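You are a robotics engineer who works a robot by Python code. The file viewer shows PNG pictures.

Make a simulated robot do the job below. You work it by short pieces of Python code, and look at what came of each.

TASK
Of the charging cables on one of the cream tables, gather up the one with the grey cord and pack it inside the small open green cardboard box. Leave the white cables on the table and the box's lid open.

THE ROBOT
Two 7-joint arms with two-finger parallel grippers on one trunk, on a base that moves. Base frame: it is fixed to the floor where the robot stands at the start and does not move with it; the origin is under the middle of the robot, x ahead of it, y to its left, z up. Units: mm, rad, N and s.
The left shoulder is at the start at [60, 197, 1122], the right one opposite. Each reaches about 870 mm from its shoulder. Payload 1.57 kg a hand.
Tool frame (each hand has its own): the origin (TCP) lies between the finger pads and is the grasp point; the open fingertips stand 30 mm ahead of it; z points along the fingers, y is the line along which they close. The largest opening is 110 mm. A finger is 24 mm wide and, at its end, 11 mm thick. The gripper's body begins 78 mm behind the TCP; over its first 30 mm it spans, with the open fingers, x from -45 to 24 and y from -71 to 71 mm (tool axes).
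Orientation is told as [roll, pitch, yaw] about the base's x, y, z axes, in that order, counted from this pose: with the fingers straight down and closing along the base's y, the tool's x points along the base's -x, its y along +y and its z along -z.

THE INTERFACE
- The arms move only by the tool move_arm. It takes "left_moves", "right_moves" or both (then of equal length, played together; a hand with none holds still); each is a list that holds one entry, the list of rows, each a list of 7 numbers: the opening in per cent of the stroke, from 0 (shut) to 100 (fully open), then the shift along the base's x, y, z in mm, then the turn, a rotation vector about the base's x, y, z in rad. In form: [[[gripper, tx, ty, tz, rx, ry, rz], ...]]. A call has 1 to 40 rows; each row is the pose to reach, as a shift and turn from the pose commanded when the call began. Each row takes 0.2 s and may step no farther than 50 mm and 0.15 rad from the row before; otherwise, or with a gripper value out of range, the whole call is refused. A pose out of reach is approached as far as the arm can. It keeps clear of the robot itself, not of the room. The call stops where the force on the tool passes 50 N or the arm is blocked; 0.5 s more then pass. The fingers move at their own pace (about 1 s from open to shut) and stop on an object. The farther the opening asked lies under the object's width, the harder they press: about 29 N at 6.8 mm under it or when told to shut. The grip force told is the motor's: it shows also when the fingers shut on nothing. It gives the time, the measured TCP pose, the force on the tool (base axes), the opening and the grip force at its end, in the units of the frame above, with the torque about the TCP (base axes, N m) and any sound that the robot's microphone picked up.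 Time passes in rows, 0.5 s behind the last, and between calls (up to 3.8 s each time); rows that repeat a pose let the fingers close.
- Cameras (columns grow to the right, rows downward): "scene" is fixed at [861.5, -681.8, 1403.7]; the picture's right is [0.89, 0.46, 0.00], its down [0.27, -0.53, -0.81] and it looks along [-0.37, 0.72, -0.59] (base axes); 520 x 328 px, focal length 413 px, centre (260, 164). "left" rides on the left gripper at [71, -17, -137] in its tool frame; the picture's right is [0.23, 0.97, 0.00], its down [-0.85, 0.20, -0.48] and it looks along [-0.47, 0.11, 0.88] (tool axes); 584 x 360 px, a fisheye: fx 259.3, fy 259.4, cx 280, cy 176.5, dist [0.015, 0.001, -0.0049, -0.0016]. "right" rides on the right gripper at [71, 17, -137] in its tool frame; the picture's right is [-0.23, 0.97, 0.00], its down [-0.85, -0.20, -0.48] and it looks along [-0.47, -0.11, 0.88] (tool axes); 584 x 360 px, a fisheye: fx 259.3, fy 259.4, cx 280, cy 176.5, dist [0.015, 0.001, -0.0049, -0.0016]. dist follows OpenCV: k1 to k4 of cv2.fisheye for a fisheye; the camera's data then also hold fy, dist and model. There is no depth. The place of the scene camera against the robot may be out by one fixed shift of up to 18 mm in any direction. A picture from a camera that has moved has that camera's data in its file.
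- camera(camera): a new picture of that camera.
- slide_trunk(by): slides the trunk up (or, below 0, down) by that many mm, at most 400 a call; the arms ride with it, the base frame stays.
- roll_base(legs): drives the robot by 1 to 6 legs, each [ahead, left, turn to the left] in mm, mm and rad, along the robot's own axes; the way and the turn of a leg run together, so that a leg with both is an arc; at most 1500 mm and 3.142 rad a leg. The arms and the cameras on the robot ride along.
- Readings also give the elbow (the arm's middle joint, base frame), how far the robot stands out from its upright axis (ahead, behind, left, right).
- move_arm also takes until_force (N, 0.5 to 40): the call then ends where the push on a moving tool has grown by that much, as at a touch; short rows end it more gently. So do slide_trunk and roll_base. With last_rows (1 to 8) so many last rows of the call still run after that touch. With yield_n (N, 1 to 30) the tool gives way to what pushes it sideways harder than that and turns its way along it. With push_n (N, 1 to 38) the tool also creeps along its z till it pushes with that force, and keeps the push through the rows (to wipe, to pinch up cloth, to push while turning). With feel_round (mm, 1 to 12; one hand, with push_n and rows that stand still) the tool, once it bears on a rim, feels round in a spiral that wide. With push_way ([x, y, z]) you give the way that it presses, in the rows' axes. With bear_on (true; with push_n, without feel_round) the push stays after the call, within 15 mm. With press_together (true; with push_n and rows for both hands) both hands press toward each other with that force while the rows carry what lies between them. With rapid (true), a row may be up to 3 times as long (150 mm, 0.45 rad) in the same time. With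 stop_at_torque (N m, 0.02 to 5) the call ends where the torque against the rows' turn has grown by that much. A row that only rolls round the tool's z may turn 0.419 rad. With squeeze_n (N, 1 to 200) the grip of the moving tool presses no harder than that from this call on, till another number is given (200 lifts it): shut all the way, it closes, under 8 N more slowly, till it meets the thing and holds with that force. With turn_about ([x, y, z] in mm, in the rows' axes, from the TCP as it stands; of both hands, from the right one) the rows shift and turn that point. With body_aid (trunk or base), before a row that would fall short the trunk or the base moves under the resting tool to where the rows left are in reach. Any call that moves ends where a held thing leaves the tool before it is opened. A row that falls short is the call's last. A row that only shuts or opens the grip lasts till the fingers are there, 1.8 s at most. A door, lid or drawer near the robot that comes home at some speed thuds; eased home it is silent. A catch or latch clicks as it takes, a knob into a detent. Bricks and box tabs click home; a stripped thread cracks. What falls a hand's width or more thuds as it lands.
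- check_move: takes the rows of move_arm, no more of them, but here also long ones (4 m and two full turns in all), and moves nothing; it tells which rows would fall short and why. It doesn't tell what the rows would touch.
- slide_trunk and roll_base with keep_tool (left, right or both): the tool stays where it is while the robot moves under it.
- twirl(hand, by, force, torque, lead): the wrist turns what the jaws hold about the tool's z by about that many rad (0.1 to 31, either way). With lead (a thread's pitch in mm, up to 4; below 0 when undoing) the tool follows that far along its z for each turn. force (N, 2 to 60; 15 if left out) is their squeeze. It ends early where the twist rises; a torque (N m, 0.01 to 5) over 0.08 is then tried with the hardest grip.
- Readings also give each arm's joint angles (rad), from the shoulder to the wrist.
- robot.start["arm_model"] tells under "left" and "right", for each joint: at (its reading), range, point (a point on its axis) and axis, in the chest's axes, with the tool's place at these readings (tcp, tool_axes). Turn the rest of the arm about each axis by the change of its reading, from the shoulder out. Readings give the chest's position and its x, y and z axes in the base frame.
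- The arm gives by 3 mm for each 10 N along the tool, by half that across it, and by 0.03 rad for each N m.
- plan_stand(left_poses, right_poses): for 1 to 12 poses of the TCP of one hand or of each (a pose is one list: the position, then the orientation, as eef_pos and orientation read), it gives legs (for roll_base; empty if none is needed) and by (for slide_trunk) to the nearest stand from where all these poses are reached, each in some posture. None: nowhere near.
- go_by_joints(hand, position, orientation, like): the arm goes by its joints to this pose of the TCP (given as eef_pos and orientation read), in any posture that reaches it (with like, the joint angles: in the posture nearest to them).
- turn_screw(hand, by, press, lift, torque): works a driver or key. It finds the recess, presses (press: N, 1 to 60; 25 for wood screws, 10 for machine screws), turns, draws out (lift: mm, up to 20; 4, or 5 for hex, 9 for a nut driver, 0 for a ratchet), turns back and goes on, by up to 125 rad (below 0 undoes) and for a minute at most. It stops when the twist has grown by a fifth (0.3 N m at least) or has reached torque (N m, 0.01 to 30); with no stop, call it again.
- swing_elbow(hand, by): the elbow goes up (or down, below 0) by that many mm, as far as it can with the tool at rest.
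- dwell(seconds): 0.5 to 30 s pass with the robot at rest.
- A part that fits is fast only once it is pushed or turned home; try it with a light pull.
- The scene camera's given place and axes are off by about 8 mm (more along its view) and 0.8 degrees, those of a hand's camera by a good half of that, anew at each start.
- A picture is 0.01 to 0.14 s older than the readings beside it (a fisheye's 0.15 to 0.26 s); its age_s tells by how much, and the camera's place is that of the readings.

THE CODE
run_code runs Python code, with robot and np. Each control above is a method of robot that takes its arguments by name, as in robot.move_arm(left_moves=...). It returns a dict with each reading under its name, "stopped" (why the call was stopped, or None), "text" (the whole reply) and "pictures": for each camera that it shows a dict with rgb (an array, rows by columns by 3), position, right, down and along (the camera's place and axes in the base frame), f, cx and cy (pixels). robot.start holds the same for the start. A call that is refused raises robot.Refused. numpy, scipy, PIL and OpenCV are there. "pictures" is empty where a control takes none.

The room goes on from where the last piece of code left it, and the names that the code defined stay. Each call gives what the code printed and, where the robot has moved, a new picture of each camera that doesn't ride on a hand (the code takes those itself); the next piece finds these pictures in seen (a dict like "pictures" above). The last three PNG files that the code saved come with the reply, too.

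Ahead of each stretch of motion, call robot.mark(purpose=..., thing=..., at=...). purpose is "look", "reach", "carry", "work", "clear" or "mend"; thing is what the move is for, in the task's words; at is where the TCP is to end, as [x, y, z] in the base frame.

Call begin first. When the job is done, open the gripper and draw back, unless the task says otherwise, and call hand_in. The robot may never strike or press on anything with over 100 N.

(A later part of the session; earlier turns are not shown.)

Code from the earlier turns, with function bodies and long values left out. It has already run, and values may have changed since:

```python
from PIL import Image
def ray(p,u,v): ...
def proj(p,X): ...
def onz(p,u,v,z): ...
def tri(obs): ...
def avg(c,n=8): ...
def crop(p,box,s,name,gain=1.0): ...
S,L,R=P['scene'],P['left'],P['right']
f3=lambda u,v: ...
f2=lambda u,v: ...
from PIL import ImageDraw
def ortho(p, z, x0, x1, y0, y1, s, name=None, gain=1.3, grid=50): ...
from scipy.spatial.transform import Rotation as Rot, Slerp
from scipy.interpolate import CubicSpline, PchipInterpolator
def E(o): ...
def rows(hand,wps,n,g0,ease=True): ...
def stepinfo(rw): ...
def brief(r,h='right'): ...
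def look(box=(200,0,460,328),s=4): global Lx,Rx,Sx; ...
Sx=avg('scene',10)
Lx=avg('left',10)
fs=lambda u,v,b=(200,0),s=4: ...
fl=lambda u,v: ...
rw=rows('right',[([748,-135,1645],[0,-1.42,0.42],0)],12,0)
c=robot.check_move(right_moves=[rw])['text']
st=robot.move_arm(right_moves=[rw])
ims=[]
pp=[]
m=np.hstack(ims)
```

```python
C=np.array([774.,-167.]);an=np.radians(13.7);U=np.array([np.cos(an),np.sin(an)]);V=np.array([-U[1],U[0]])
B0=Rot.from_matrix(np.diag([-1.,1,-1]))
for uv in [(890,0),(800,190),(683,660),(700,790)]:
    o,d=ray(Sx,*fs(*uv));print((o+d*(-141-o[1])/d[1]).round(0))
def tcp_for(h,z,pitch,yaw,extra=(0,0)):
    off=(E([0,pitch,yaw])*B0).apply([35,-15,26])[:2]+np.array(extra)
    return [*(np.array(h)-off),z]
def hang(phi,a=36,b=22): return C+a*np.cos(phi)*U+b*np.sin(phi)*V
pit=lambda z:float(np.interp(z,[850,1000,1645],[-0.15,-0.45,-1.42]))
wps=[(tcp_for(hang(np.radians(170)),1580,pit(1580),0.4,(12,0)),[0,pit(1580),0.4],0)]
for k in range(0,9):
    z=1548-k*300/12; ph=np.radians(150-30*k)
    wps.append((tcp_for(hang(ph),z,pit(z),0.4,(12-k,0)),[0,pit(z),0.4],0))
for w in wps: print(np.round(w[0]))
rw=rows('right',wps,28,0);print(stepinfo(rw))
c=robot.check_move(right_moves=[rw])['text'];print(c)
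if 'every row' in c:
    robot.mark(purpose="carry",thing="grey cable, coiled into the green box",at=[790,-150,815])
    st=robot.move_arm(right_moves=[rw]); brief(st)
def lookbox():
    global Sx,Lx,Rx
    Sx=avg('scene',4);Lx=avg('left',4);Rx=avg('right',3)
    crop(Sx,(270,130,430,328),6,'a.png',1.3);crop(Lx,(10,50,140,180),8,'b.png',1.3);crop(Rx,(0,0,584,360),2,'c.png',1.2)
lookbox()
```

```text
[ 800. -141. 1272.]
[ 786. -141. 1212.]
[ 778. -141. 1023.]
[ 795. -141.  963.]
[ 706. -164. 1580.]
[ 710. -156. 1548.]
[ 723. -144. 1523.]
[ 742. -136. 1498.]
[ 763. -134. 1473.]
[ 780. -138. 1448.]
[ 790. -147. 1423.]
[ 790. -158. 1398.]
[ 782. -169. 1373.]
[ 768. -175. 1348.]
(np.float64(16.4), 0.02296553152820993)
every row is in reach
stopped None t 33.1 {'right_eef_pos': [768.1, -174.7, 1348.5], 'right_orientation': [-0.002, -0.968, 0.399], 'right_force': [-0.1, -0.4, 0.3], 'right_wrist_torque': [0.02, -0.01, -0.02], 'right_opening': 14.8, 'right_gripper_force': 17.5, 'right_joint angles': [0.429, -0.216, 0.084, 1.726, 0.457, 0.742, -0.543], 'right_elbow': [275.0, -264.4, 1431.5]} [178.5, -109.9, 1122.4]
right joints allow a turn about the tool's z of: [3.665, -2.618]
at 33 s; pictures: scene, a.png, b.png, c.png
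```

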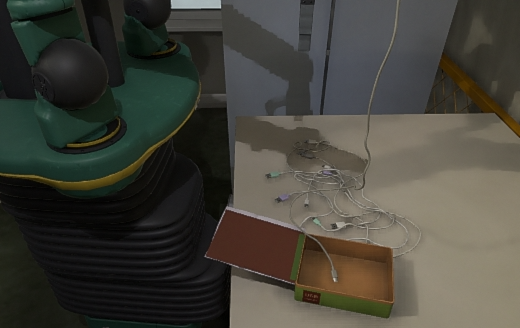

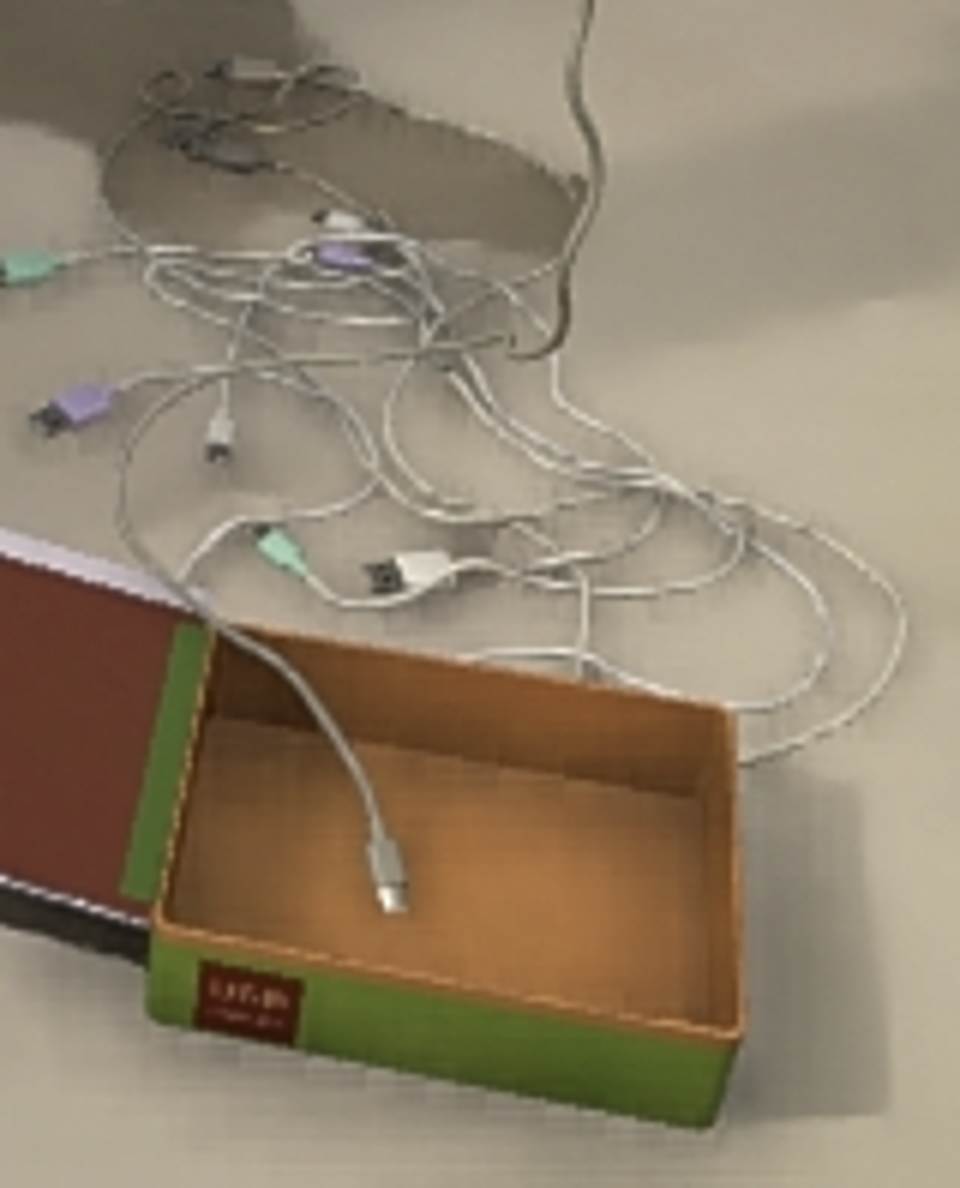

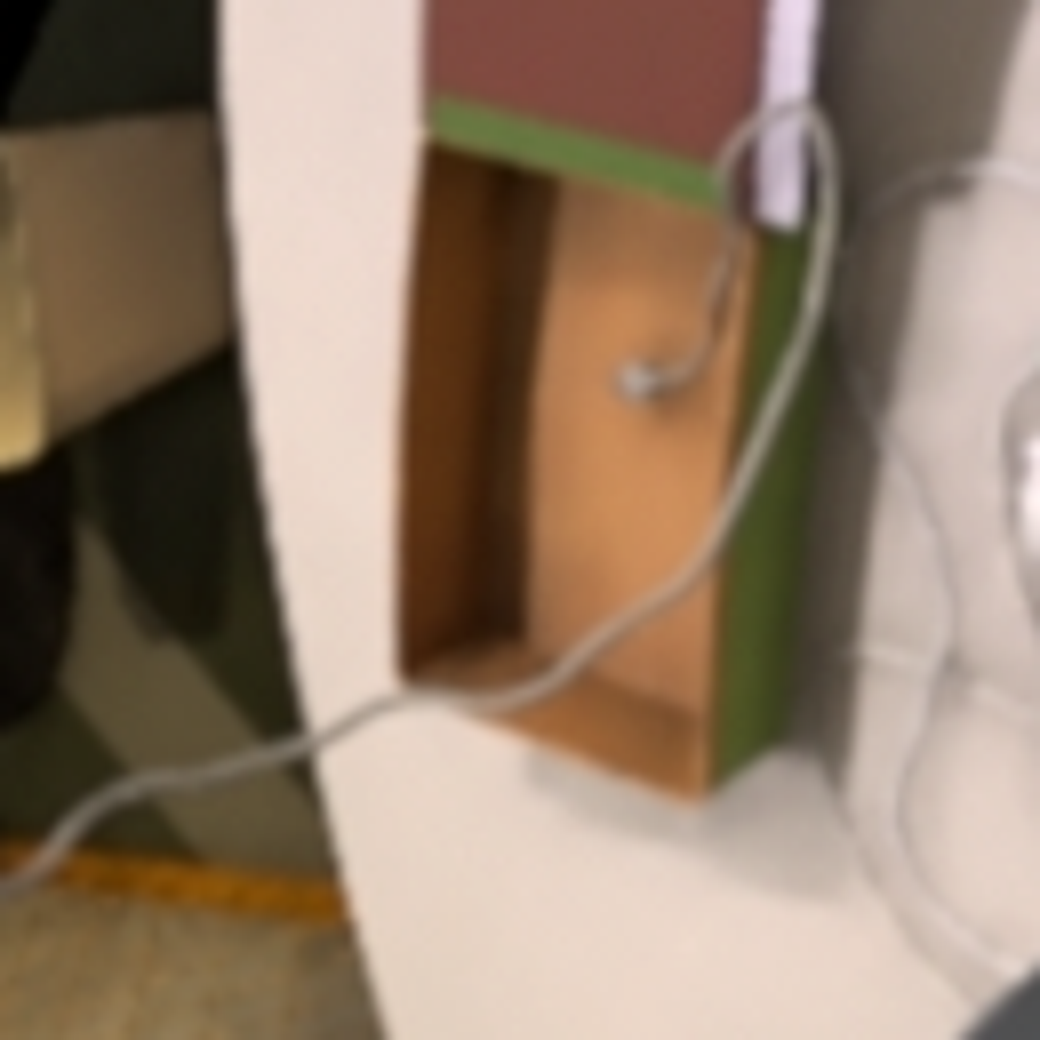

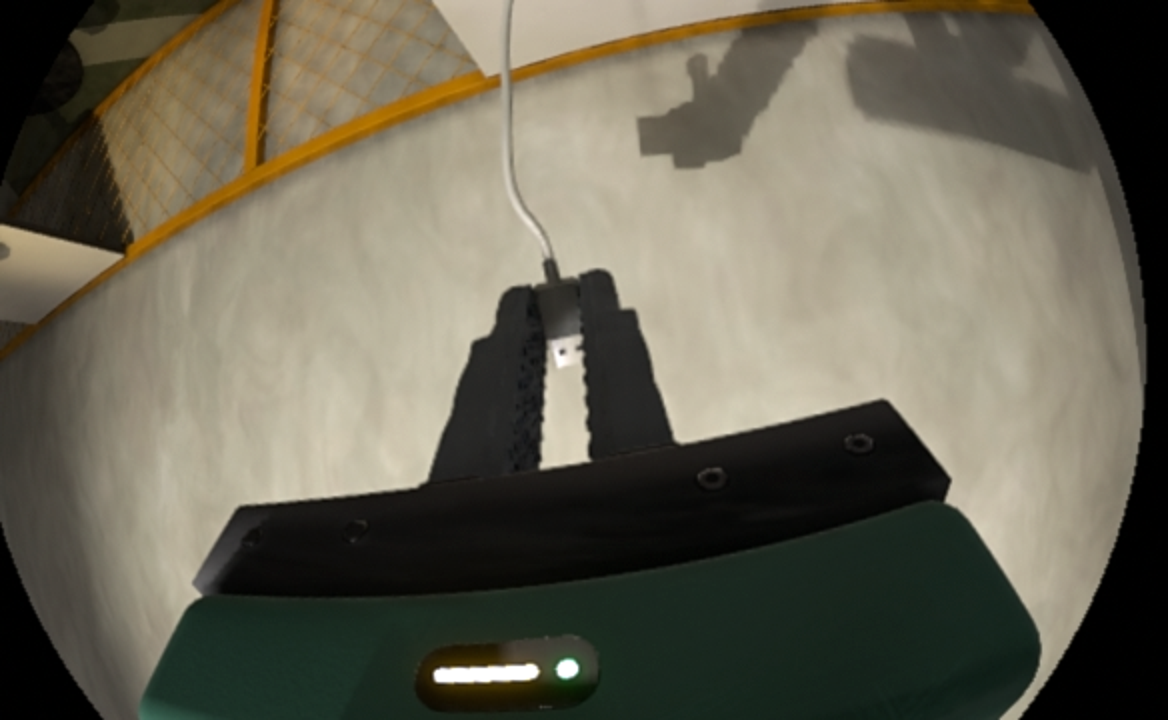

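```python
def dens(pts,n=200):
    pts=np.array(pts,float);s=np.r_[0,np.cumsum(np.linalg.norm(np.diff(pts,axis=0),axis=1))]
    return CubicSpline(s,pts)(np.linspace(0,s[-1],n))
def recon(pa,A,pb,B,n=150):
    A=dens(A,n);B=dens(B,n)
    ra=np.array([ray(pa,*a)[1] for a in A]);rb=np.array([ray(pb,*b)[1] for b in B]);oa=np.array(pa['position']);ob=np.array(pb['position'])
    N=np.cross(ra[:,None],rb[None]);D=np.abs(N@(ob-oa))/np.linalg.norm(N,axis=2)
    Cc=np.full((n,n),1e9);Cc[0,0]=D[0,0]
    for i in range(n):
        for j in range(n):
            if i or j: Cc[i,j]=D[i,j]+min(Cc[i-1,j]+.5 if i else 1e9,Cc[i,j-1]+.5 if j else 1e9,Cc[i-1,j-1] if i and j else 1e9)
    i=j=n-1;out=[]
    while i or j:
        out.append(tri([(pa,*A[i]),(pb,*B[j])])[0])
        k=np.argmin([Cc[i-1,j]+.5 if i else 1e9,Cc[i,j-1]+.5 if j else 1e9,Cc[i-1,j-1] if i and j else 1e9])
        i,j=[(i-1,j),(i,j-1),(i-1,j-1)][k]
    return np.array(out[::-1])
A=[fs(u,v,(270,130),6) for u,v in [(392,905),(372,810),(340,740),(290,675),(230,635),(180,595),(125,535),(125,460),(160,405),(230,370),(330,360),(420,350),(505,340),(530,357),(560,335),(568,260),(598,170),(575,70)]]
Bp=[fs(u,v,(10,50),8) for u,v in [(625,380),(690,372),(715,320),(735,240),(722,180),(750,125),(800,103),(830,170),(820,290),(780,400),(740,490),(700,570),(620,630),(550,685),(490,703),(420,695),(320,738),(230,770),(130,790),(70,835),(0,895)]]
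X=recon(Sx,A,Lx,Bp)
Xb=np.c_[(X[:,:2]-C)@U,(X[:,:2]-C)@V,X[:,2]]
print(Xb[::7].round(0))
import importlib
for m in ['mujoco','numba','matplotlib','torch','jax']:
    print(m, importlib.util.find_spec(m) is not None)
```

```text
[[-1.600e+01  3.000e+00  7.640e+02]
 [-2.200e+01  1.700e+01  7.750e+02]
 [-3.000e+01  3.100e+01  7.850e+02]
 [-4.200e+01  4.400e+01  7.940e+02]
 [-5.700e+01  5.400e+01  8.020e+02]
 [-7.400e+01  6.100e+01  8.060e+02]
 [-9.200e+01  6.300e+01  8.170e+02]
 [-1.100e+02  7.000e+01  8.260e+02]
 [-1.220e+02  8.700e+01  8.320e+02]
 [-1.210e+02  1.060e+02  8.430e+02]
 [-1.110e+02  1.190e+02  8.560e+02]
 [-9.700e+01  1.250e+02  8.640e+02]
 [-8.200e+01  1.260e+02  8.700e+02]
 [-6.800e+01  1.240e+02  8.760e+02]
 [-5.300e+01  1.220e+02  8.820e+02]
 [-3.700e+01  1.190e+02  8.880e+02]
 [-2.900e+01  1.110e+02  8.990e+02]
 [-1.900e+01  1.040e+02  9.120e+02]
 [-1.300e+01  9.300e+01  9.230e+02]
 [-1.400e+01  8.000e+01  9.330e+02]
 [-1.000e+01  6.700e+01  9.440e+02]
 [ 1.000e+00  5.000e+01  9.510e+02]
 [ 3.000e+00  3.800e+01  9.640e+02]
 [ 5.000e+00  2.700e+01  9.780e+02]
 [ 4.000e+00  2.800e+01  9.950e+02]
 [ 4.000e+00  3.100e+01  1.013e+03]
 [ 5.000e+00  3.700e+01  1.026e+03]
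 [ 0.000e+00  4.800e+01  1.034e+03]]
mujoco True
numba False
matplotlib False
torch False
jax False
at 33 s; pictures: none, as the robot has not moved
```

```python
import os, time, shutil
np.set_printoptions(suppress=True)
print(os.cpu_count(), len(os.sched_getaffinity(0)), shutil.which('gcc'), shutil.which('cc'), shutil.which('g++'))
Xb1=Xb.copy()
Sy=avg('scene',4);Ly=avg('left',4)
crop(Sy,(260,0,440,328),4,'a.png',1.3)
```

```text
2 2 None None None
at 33 s; pictures: a.png
```

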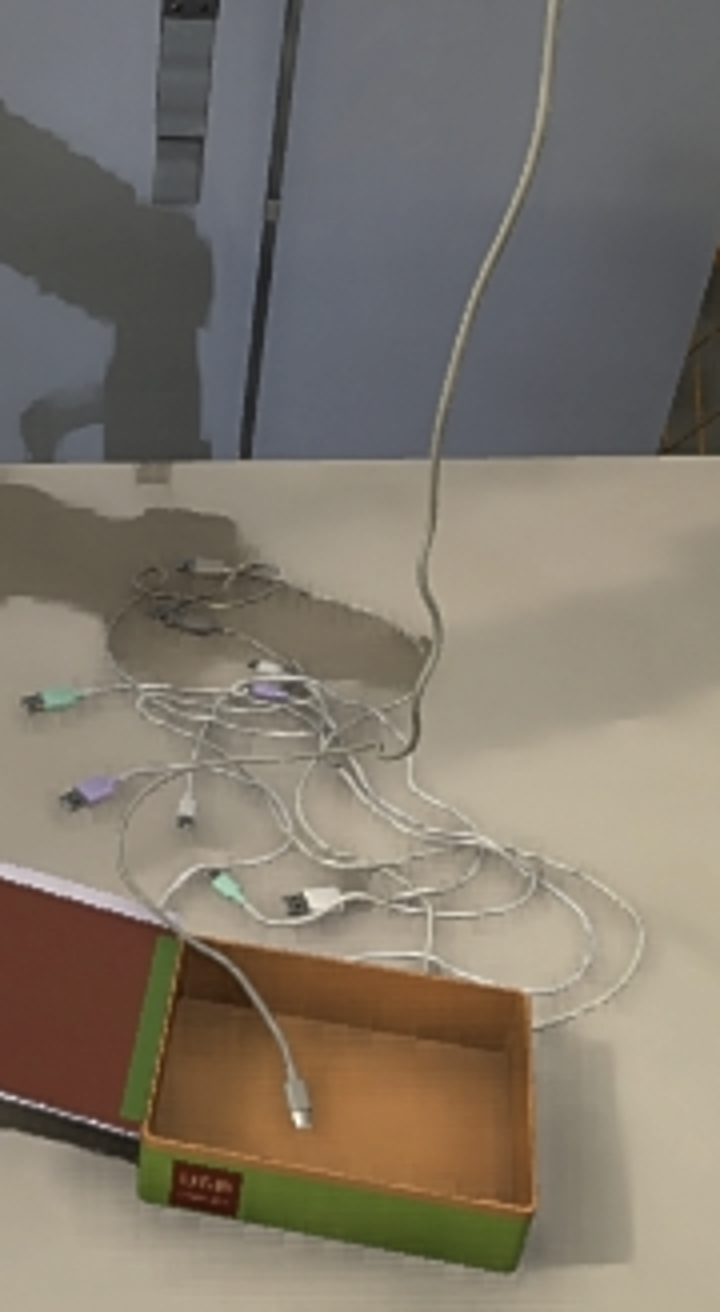

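```python
src='''
import numpy as np, mujoco
from scipy.spatial.transform import Rotation as Rot
N=34
def build(Lg=60,mu=0.8,kink=0.15,ky=None,seed=0,Ltot=785,kinks=None):
    rng=np.random.default_rng(seed)
    l=Ltot/N/1000;rho=0.013;EI=rho*9.81*(Lg/1000)**3;k=EI/l
    fl=0 if ky is None else EI*ky
    s='';
    for i in range(N):
        rv=rng.normal(0,kink,3)*[0,1,1]*(i>0) if kinks is None else kinks[i]
        q=Rot.from_rotvec(rv).as_quat()
        last=i==N-1
        s+=f'<body name="s{i}" pos="{l if i else 0.015} 0 0" quat="{q[3]} {q[0]} {q[1]} {q[2]}"><joint type="ball" stiffness="{k}" damping="{k*0.05}" armature="2e-7" frictionloss="{fl}"/><geom type="capsule" fromto="0 0 0 {l} 0 0" size="{0.0032 if last else 0.002}" mass="{0.0015 if last else rho*l}"/>'
    s+=f'<body name="tip" pos="{l} 0 0"/>'+'</body>'*N
    xml=f"""<mujoco><option timestep="0.002" integrator="Euler" cone="elliptic" impratio="5" solver="PGS" iterations="30" viscosity="0.004" jacobian="dense"/>
    <default><geom friction="{mu} 0 0" solref="0.005 1" solimp="0.95 0.99 0.001"/></default>
    <worldbody><geom type="plane" size="1 1 .1"/>
    <geom type="box" pos="0.083 0 0.022" size="0.003 0.064 0.022"/><geom type="box" pos="-0.083 0 0.022" size="0.003 0.064 0.022"/>
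    <geom type="box" pos="0 0.062 0.022" size="0.085 0.003 0.022"/><geom type="box" pos="0 -0.062 0.022" size="0.085 0.003 0.022"/>
    <geom type="box" pos="-0.167 0 0.05" size="0.082 0.066 0.002" euler="0 6 0"/>
    <body name="m" mocap="true" pos="0 0 0.9" quat="0.7071 0 0.7071 0"/>
    <body name="h" pos="0 0 0.9" quat="0.7071 0 0.7071 0"><freejoint/><geom type="box" size="0.015 0.008 0.004" mass="0.004"/><inertial pos="0 0 0" mass="0.005" diaginertia="2e-5 2e-5 2e-5"/>{s}</body>
    </worldbody><equality><weld body1="m" body2="h" solref="0.005 1" solimp="0.99 0.999 0.001"/></equality></mujoco>"""
    m=mujoco.MjModel.from_xml_string(xml);d=mujoco.MjData(m);return m,d
def pts(m,d): return d.xpos[2:]*1000
def run(m,d,P,Q,T):
    """P (n,3) mm plug positions, Q Rotation, T seconds per piece"""
    out=[]
    for p,q in zip(P,Q.as_quat()):
        q=np.r_[q[3],q[:3]];p0=d.mocap_pos[0].copy();q0=d.mocap_quat[0].copy()
        if q@q0<0:q=-q
        n=int(T/0.01)
        for i in range(1,n+1):
            d.mocap_pos[0]=p0+(p/1000-p0)*i/n;qq=q0+(q-q0)*i/n;d.mocap_quat[0]=qq/np.linalg.norm(qq)
            mujoco.mj_step(m,d,5)
        out.append(pts(m,d).copy())
    return out
'''
open('rod.py','w').write(src)
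import sys;sys.path.insert(0,'.')
import rod;importlib.reload(rod)
Rb=Rot.from_euler('z',-an)
def plugpose(p,Rr):
    Rt=Rr*B0;x=np.array(p)+Rt.apply([0,0,26]);return Rb.apply(x-[*C,771]),Rb*Rt
p0=np.array([746.3,-136,1645.7]);Ro=E([0.007,-1.418,0.419])
hist=[plugpose(p0,Ro)]+[plugpose(p0+w[1:4],Rot.from_rotvec(w[4:])*Ro) for w in rw]
HP=np.array([h[0] for h in hist]);HQ=Rot.concatenate([h[1] for h in hist])
def draw(Xs,labels,name,ref=None,cols=4,s=0.9):
    W=int(400*s);H=int(700*s);n=len(Xs);im=Image.new('RGB',(W*cols,H*((n+cols-1)//cols)),'white');d=ImageDraw.Draw(im)
    for i,X in enumerate(Xs):
        ox=W*(i%cols)+W/2;oy=H*(i//cols)
        top=lambda X:[(ox+x[0]*s,oy+(550-x[1])*s) for x in X];side=lambda X:[(ox+x[0]*s,oy+(370-min(x[2],365))*s) for x in X]
        d.line(top([(-81,-60),(81,-60),(81,60),(-81,60),(-81,-60)]),fill='green');d.line(side([(-81,0,44),(-81,0,0),(81,0,0),(81,0,44),(-81,0,44)]),fill='green')
        if ref is not None: d.line(top(ref),fill='orange');d.line(side(ref),fill='orange')
        for j in range(len(X)-1):
            c='blue' if X[j][2]<44 else 'black'
            d.line(top(X[j:j+2]),fill=c,width=2);d.line(side(X[j:j+2]),fill=c,width=2)
        d.text((ox-W/2+4,oy+4),labels[i],fill='red')
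    im.save(name)
ref=Xb1-[0,8,766]
Xs=[];lb=[];t0=time.time()
for Lg in (45,60,75,90):
  for seed in (0,1):
    m,d=rod.build(Lg=Lg,seed=seed)
    rod.run(m,d,HP[[0,0]],HQ[[0,0]],1.0);rod.run(m,d,HP,HQ,0.2);o=rod.run(m,d,HP[-1:],HQ[-1:],1.)
    Xs.append(o[-1]);lb.append(f'{Lg} {seed}')
print(time.time()-t0)
draw(Xs,lb,'a.png',ref)
```

```text
6.729579210281372
at 33 s; pictures: a.png
```

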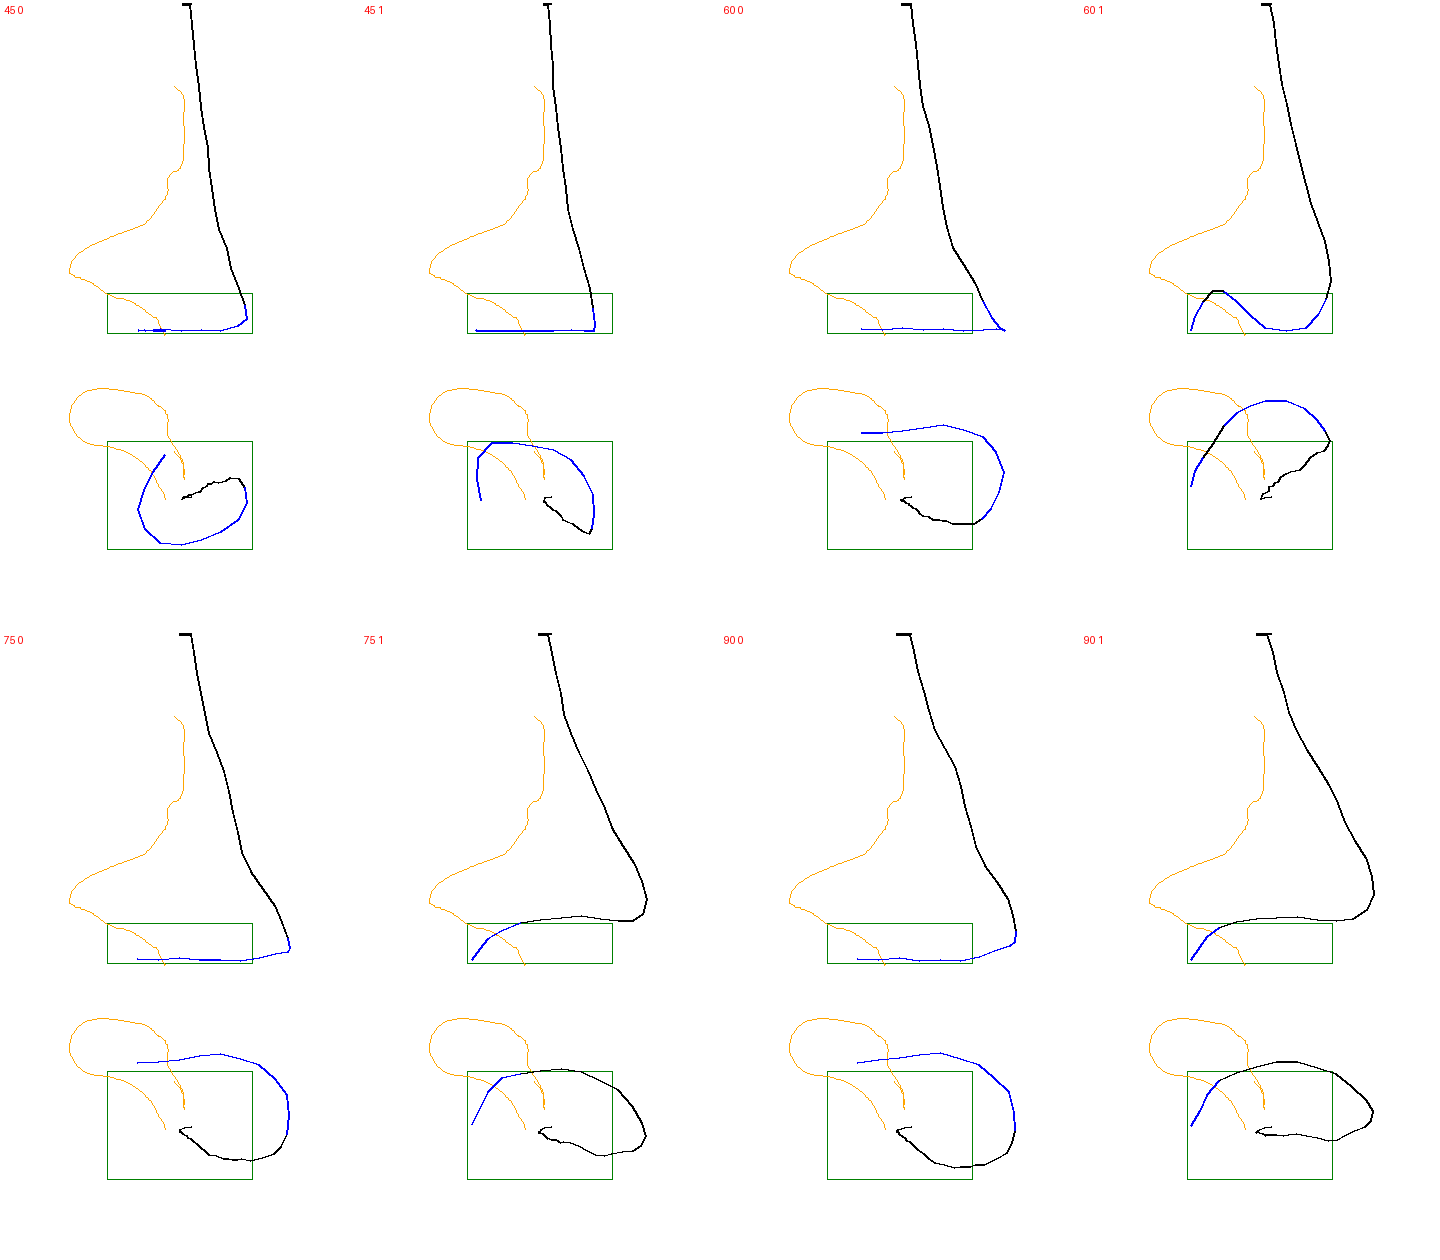

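```python
from scipy.optimize import least_squares
f8=lambda u,v:fs(u,v,(10,50),8)
fS8=lambda u,v:fs(u,v,(285,190),8)
cor=[(fS8(168,353),f8(752,228),815),(fS8(857,466),f8(703,800),815),(fS8(868,900),f8(397,675),815),(fS8(86,750),f8(422,130),815),
     (fs(297,698),fl(834,205),777),(fs(340,790),fl(652,236),777),(fs(428,806),fl(615,335),775),(fs(448,566),fl(1128,468),778),(fs(437,623),fl(985,425),777),(fs(560,900),fl(486,460),777),(fs(468,886),fl(503,367),776),
     (fs(146,464),None,771)]
W=[(onz(S,*a,z),b) for a,b,z in cor if b is not None]+[(onz(S,*f3(708,349),771),f2(798,46))]
print([w[0].round(0) for w in W[:4]], onz(S,*f3(749,590),777))
def adj(p,x):
    q=dict(p);Rr=Rot.from_rotvec(x[:3]*0.001)
    for k in('right','down','along'):q[k]=Rr.apply(p[k])
    q['position']=np.array(p['position'])+x[3:];return q
sol=least_squares(lambda x:np.r_[np.concatenate([proj(adj(Lx,x),X_)-b for X_,b in W]),x[:3]/16,x[3:]/10],np.zeros(6))
xl=sol.x;print(xl.round(1),sol.fun.round(1))
X=recon(Sx,A,adj(Lx,xl),Bp)
tob=lambda X:Rb.apply(np.asarray(X)-[*C,771])
print(tob(X)[::7].round(0), np.linalg.norm(np.diff(X[::7],axis=0),axis=1).sum())
# upper part: scene + right camera
A2=[fs(u,v,(260,0),4) for u,v in [(432,500),(440,420),(468,325),(500,245),(530,170),(547,90),(554,0)]]
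Bq=dens([f2(*p) for p in [(508,0),(504,60),(505,130),(512,185),(535,228),(549,258)]],300)
for a in A2:
    best=min((tri([(Sy,*a),(Rx,*b)]) for b in Bq),key=lambda t:t[1][0]);print(tob(best[0]).round(0),best[1])
print(HP[-1])
```

```text
[array([ 680., -130.,  815.]), array([838., -90., 815.]), array([ 867., -210.,  815.]), array([ 708., -248.,  815.])] [507.00935745 -43.09278895 777.        ]
[-4.3 -5.8 -1.6 -2.3  1.2 14.2] [ 0.  -0.7 -0.1  1.   0.1  1.   0.3 -0.  -0.1 -1.  -1.   0.5  1.8  1.2
 -0.8  0.7  0.4 -0.8 -0.6 -1.3 -0.3 -0.6  0.4  0.3 -0.3 -0.4 -0.1 -0.2
  0.1  1.4]
[[ -16.   -8.    6.]
 [ -21.   13.    9.]
 [ -30.   26.   19.]
 [ -41.   37.   30.]
 [ -57.   47.   38.]
 [ -74.   53.   43.]
 [ -91.   55.   54.]
 [-108.   62.   62.]
 [-120.   80.   68.]
 [-120.   97.   80.]
 [-110.  111.   91.]
 [ -96.  118.   99.]
 [ -82.  119.  105.]
 [ -67.  118.  111.]
 [ -51.  115.  116.]
 [ -35.  113.  124.]
 [ -26.  106.  135.]
 [ -16.   98.  147.]
 [  -7.   86.  156.]
 [  -8.   72.  168.]
 [  -3.   56.  176.]
 [   4.   44.  188.]
 [   6.   35.  204.]
 [   6.   24.  219.]
 [   4.   26.  238.]
 [   6.   27.  256.]
 [   5.   33.  269.]
 [  -4.   46.  278.]] 500.2746831560096
[ 15.  -7. 369.] [34.2, 34.2]
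[  8.  -4. 390.] [24.7, 24.7]
[  3.  -1. 412.] [11.7, 11.7]
[  1.   1. 430.] [0.3, 0.3]
[  5.  -4. 456.] [0.0, 0.0]
[  5.  -8. 481.] [0.0, 0.0]
[  2. -10. 507.] [0.1, 0.1]
[ 13.1452649   -3.09230834 562.37411708]
at 33 s; pictures: none, as the robot has not moved
```

```python
src='''
import numpy as np, mujoco, copy
from scipy.spatial.transform import Rotation as Rot
N=34
def resample(X,l):
    from scipy.interpolate import CubicSpline
    s=np.r_[0,np.cumsum(np.linalg.norm(np.diff(X,axis=0),axis=1))]
    D=CubicSpline(s,X)(np.linspace(0,s[-1],1500));s=np.r_[0,np.cumsum(np.linalg.norm(np.diff(D,axis=0),axis=1))]
    t=np.linspace(0,s[-1],N+1);return np.stack([np.interp(t,s,D[:,k]) for k in range(3)],1)
wx=lambda r:np.roll(r.as_quat(),1,-1)
class Rod:
  def __init__(S,X,p,Q,Le=90,Lh=35,My=3000,mu=0.8,relax=True):
    Y=resample(np.vstack([p+Q.apply([15,0,0]),X]),None);dv=np.diff(Y,axis=0);ls=np.linalg.norm(dv,axis=1)/1000;l=ls.mean()
    rho=0.013;w=rho*9.81;S.k=k=w*(Le/1000)**3/l;S.h=(Lh/Le)**3;S.ty=w*My*1e-6/k;S.L=ls.sum()*1000
    s=''
    for i in range(N):
        last=i==N-1
        s+=f'<body name="s{i}" pos="{ls[i-1] if i else 0.015} 0 0"><joint type="ball" stiffness="{k}" damping="{1.2e-4}" armature="3e-7"/><geom type="capsule" fromto="0 0 0 {ls[i]} 0 0" size="{0.0032 if last else 0.002}" mass="{0.0015 if last else rho*l}"/>'
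    s+=f'<body name="tip" pos="{ls[-1]} 0 0"/>'+'</body>'*N
    xml=f"""<mujoco><option timestep="0.002" integrator="Euler" cone="elliptic" impratio="20" solver="PGS" iterations="30" viscosity="0.006" jacobian="dense"/>
    <default><geom friction="{mu} 0 0" solref="0.005 1" solimp="0.95 0.99 0.001"/></default>
    <worldbody><geom type="plane" size="1 1 .1"/>
    <geom type="box" pos="0.082 0 0.021" size="0.002 0.062 0.021"/><geom type="box" pos="-0.082 0 0.021" size="0.002 0.062 0.021"/>
    <geom type="box" pos="0 0.061 0.021" size="0.083 0.002 0.021"/><geom type="box" pos="0 -0.061 0.021" size="0.083 0.002 0.021"/>
    <geom type="box" pos="-0.167 0 0.048" size="0.082 0.066 0.002" euler="0 6 0"/>
    <body name="m" mocap="true"/>
    <body name="h"><freejoint/><geom type="box" size="0.015 0.008 0.004"/><inertial pos="0 0 0" mass="0.005" diaginertia="2e-5 2e-5 2e-5"/>{s}</body>
    </worldbody><equality><weld body1="m" body2="h" solref="0.005 1" solimp="0.99 0.999 0.001"/></equality></mujoco>"""
    S.m=m=mujoco.MjModel.from_xml_string(xml);S.d=d=mujoco.MjData(m)
    d.mocap_pos[0]=d.qpos[:3]=p/1000;d.mocap_quat[0]=d.qpos[3:7]=wx(Q)
    Rc=Q;th=[]
    for v in dv:
        t=Rc.inv().apply(v/np.linalg.norm(v));ax=np.cross([1,0,0],t);n=np.linalg.norm(ax)
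        rv=ax/max(n,1e-9)*np.arctan2(n,t[0]);th.append(rv);Rc=Rc*Rot.from_rotvec(rv)
    S.tp=np.array(th);d.qpos[7:]=wx(Rot.from_rotvec(S.tp)).ravel();m.qpos_spring[7:]=d.qpos[7:]
    mujoco.mj_forward(m,d)
  def state(S): return (S.d.qpos.copy(),S.d.qvel.copy(),S.tp.copy(),S.d.mocap_pos.copy(),S.d.mocap_quat.copy())
  def load(S,s):
    mujoco.mj_resetData(S.m,S.d);S.d.qpos[:],S.d.qvel[:],S.d.mocap_pos[:],S.d.mocap_quat[:]=s[0],s[1],s[3],s[4];S.tp=s[2].copy();S.plast()
  def plast(S):
    q=S.d.qpos[7:].reshape(-1,4);n=np.sqrt((q[:,1:]**2).sum(1))+1e-12
    th=q[:,1:]*(2*np.arctan2(n,q[:,0])/n)[:,None]
    e=th-S.tp*(1+S.h);ne=np.sqrt((e*e).sum(1))+1e-12
    S.tp+=e*(np.maximum(ne-S.ty,0)/ne/(1+S.h))[:,None]
    a=np.sqrt((S.tp**2).sum(1))+1e-12;o=S.m.qpos_spring[7:].reshape(-1,4);o[:,0]=np.cos(a/2);o[:,1:]=S.tp*(np.sin(a/2)/a)[:,None]
  def pts(S): return S.d.xpos[2:]*1000
  def run(S,P,Q,T):
    out=[];m,d=S.m,S.d
    for p,q in zip(P,wx(Q)):
        p0=d.mocap_pos[0].copy();q0=d.mocap_quat[0].copy()
        if q@q0<0:q=-q
        n=int(round(T/0.02))
        for i in range(1,n+1):
            d.mocap_pos[0]=p0+(p/1000-p0)*i/n;d.mocap_quat[0]=q0+(q-q0)*i/n
            mujoco.mj_step(m,d,10);S.plast()
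        out.append(S.pts().copy())
    return out
'''
open('rod2.py','w').write(src)
import rod2;importlib.reload(rod2)
init=np.array([(498,-70),(520,-95),(560,-99),(620,-107),(653,-97),(665,-68),(655,-42),(632,-18),(595,-15),(568,-3),(556,13),(568,25),(590,17),(625,-4),(655,-33),(690,-60),(728,-73),(745,-58),(738,-25),(712,-5),(697,25),(700,60),(713,97)],float)
init=tob(np.c_[init,np.full(len(init),775)])
lift=[([504,-41,801],[0,0,1.395]),([520,-48,900],[0,0,1.35]),([620,-85,1040],[0,-0.2,1.1]),([740,-140,1190],[0,-0.55,0.8]),([745,-95,1380],[0,-0.95,0.6]),([750,-135,1540],[0,-1.3,0.45]),([748,-135,1645],[0,-1.42,0.42]),([748,-135,1645],[0,-1.42,0.42])]
lp=[plugpose(p,E(o)) for p,o in lift];LP=np.array([h[0] for h in lp]);LQ=Rot.concatenate([h[1] for h in lp])
cur=np.array([(2,-10,507),(5,-4,456),(-3,8,400),(-5,28,330),(-3,38,285),(6,27,250),(6,26,215),(2,48,183),(-8,78,162),(-25,105,136),(-55,116,115),(-96,118,99),(-120,95,78),(-110,63,63),(-74,52,45),(-43,38,30),(-23,15,12),(-16,-8,5)],float)
Xs=[];Xh=[];lb=[];t0=time.time()
for Le,Lh,My in [(60,0,3000),(75,0,3000),(90,0,3000),(120,30,2000),(60,0,6000),(75,0,6000),(90,0,6000),(120,30,4000)]:
    r_=rod2.Rod(init,LP[0],LQ[0],Le,Lh,My)
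    Xh.append(r_.run(LP,LQ,1.6)[-1]);r_.run(HP,HQ,0.2);o=r_.run(HP[-1:],HQ[-1:],1.)
    Xs.append(o[-1]);lb.append(f'{Le} {Lh} {My} L{r_.L:.0f} tip{Xh[-1][-1].round(0)}')
print(time.time()-t0)
draw(Xh,lb,'a.png');draw(Xs,lb,'b.png',cur)
```

```text
28.454435110092163
at 33 s; pictures: a.png, b.png
```

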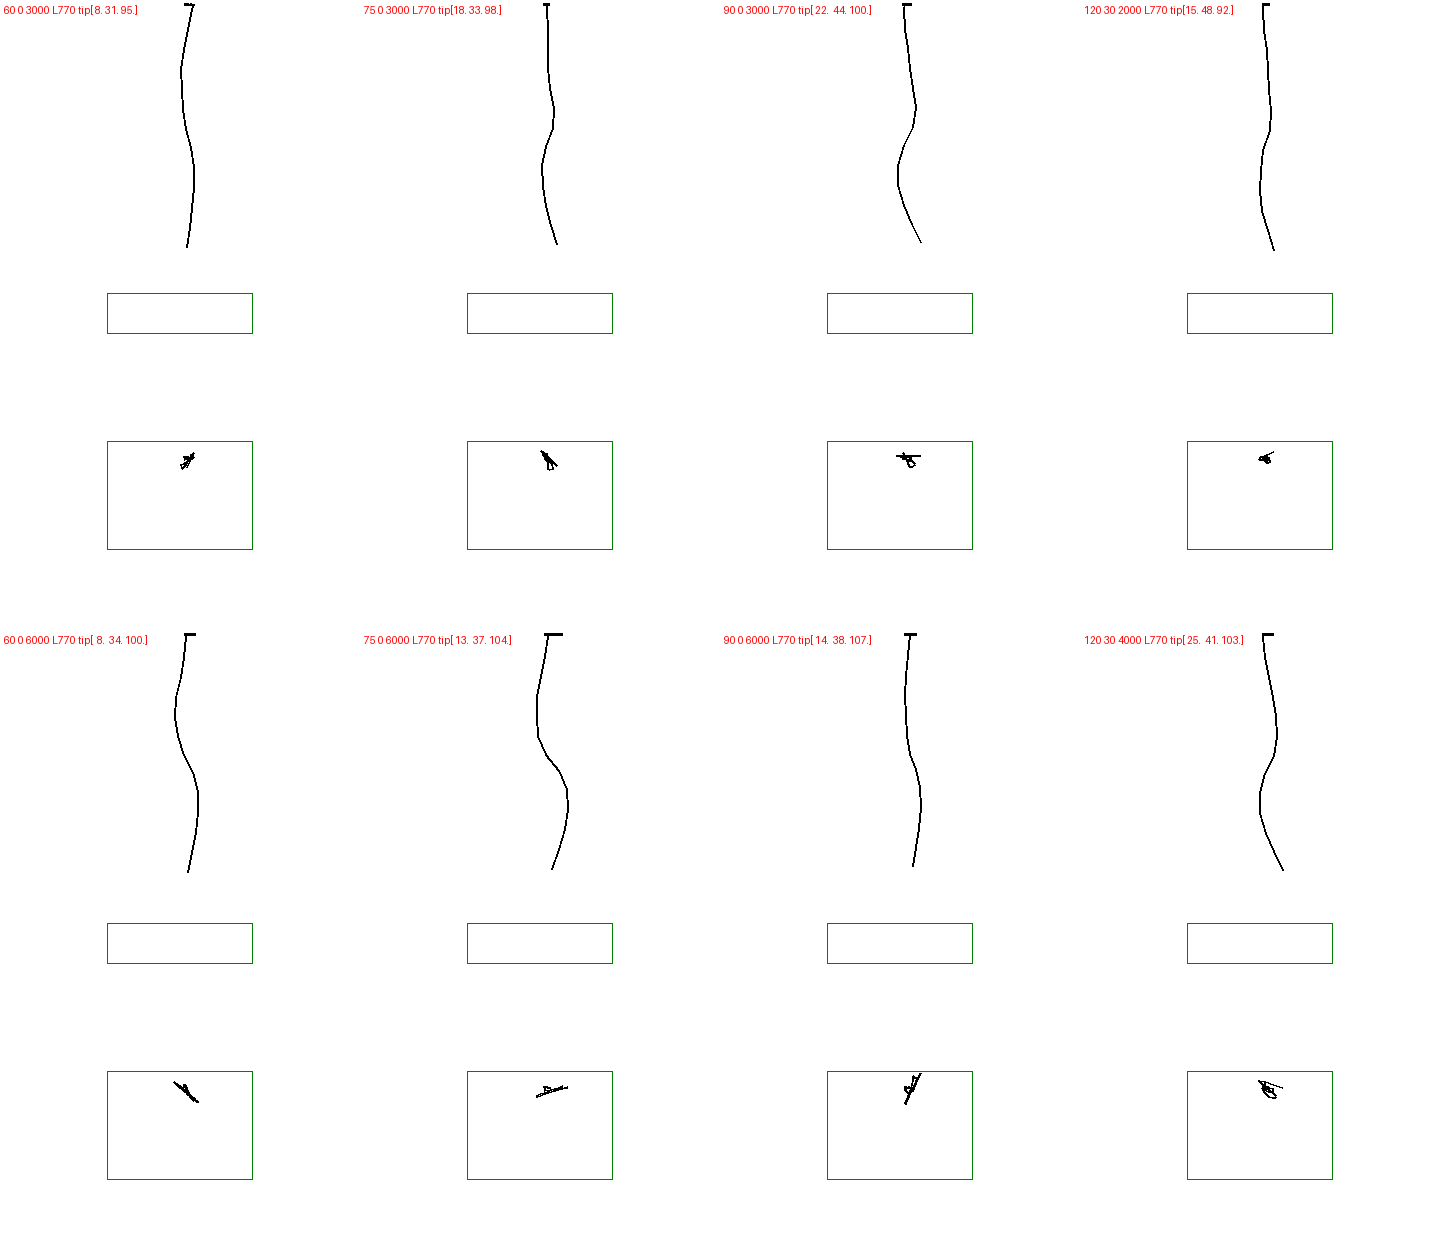

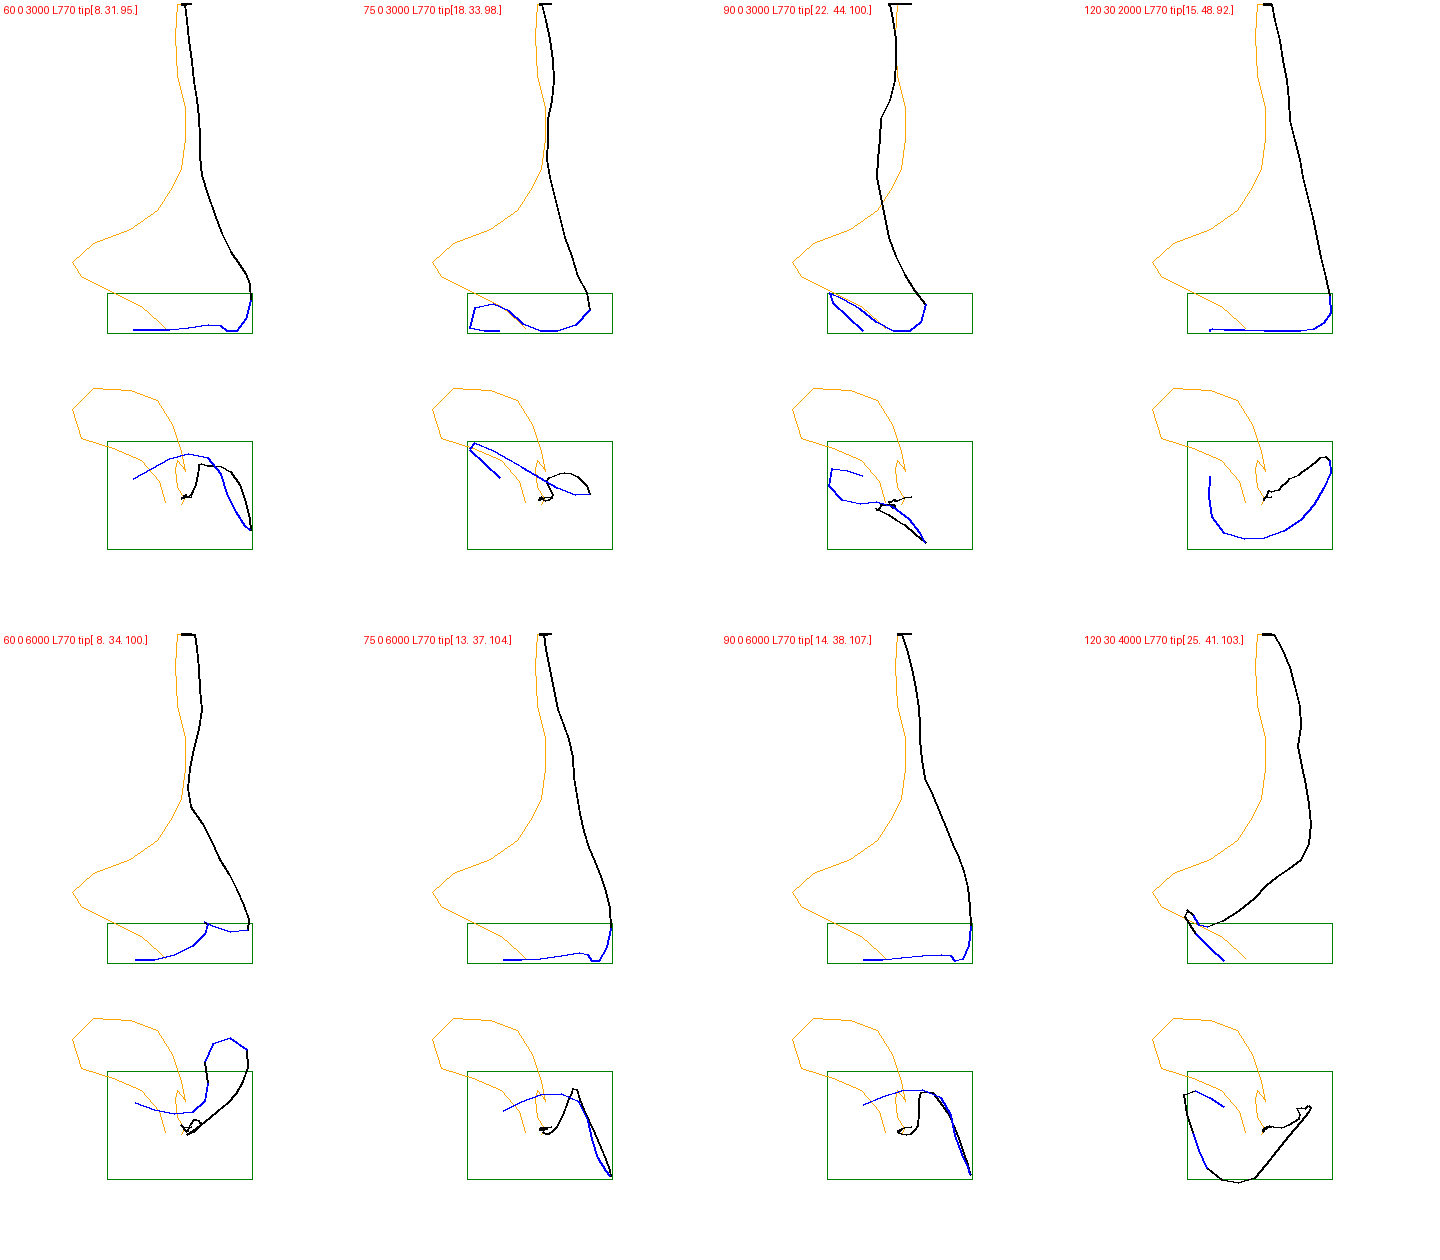

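```python
Xs=[];lb=[];t0=time.time()
for Le,Lh,My in [(60,0,3000),(90,0,3000),(120,0,3000),(120,0,2000),(75,0,6000),(120,0,6000),(120,40,4000),(120,60,2000),(120,70,500),(150,85,500),(90,0,20000),(120,0,12000)]:
    r_=rod2.Rod(cur,HP[-1],HQ[-1],Le,Lh,My,mu=1.0)
    o=r_.run(HP[-1:],HQ[-1:],1.5)
    Xs.append(o[-1]);lb.append(f'{Le} {Lh} {My} L{r_.L:.0f}')
print(time.time()-t0)
draw(Xs,lb,'b.png',cur,cols=6,s=0.7)
```

```text
1.7404098510742188
at 33 s; pictures: b.png
```

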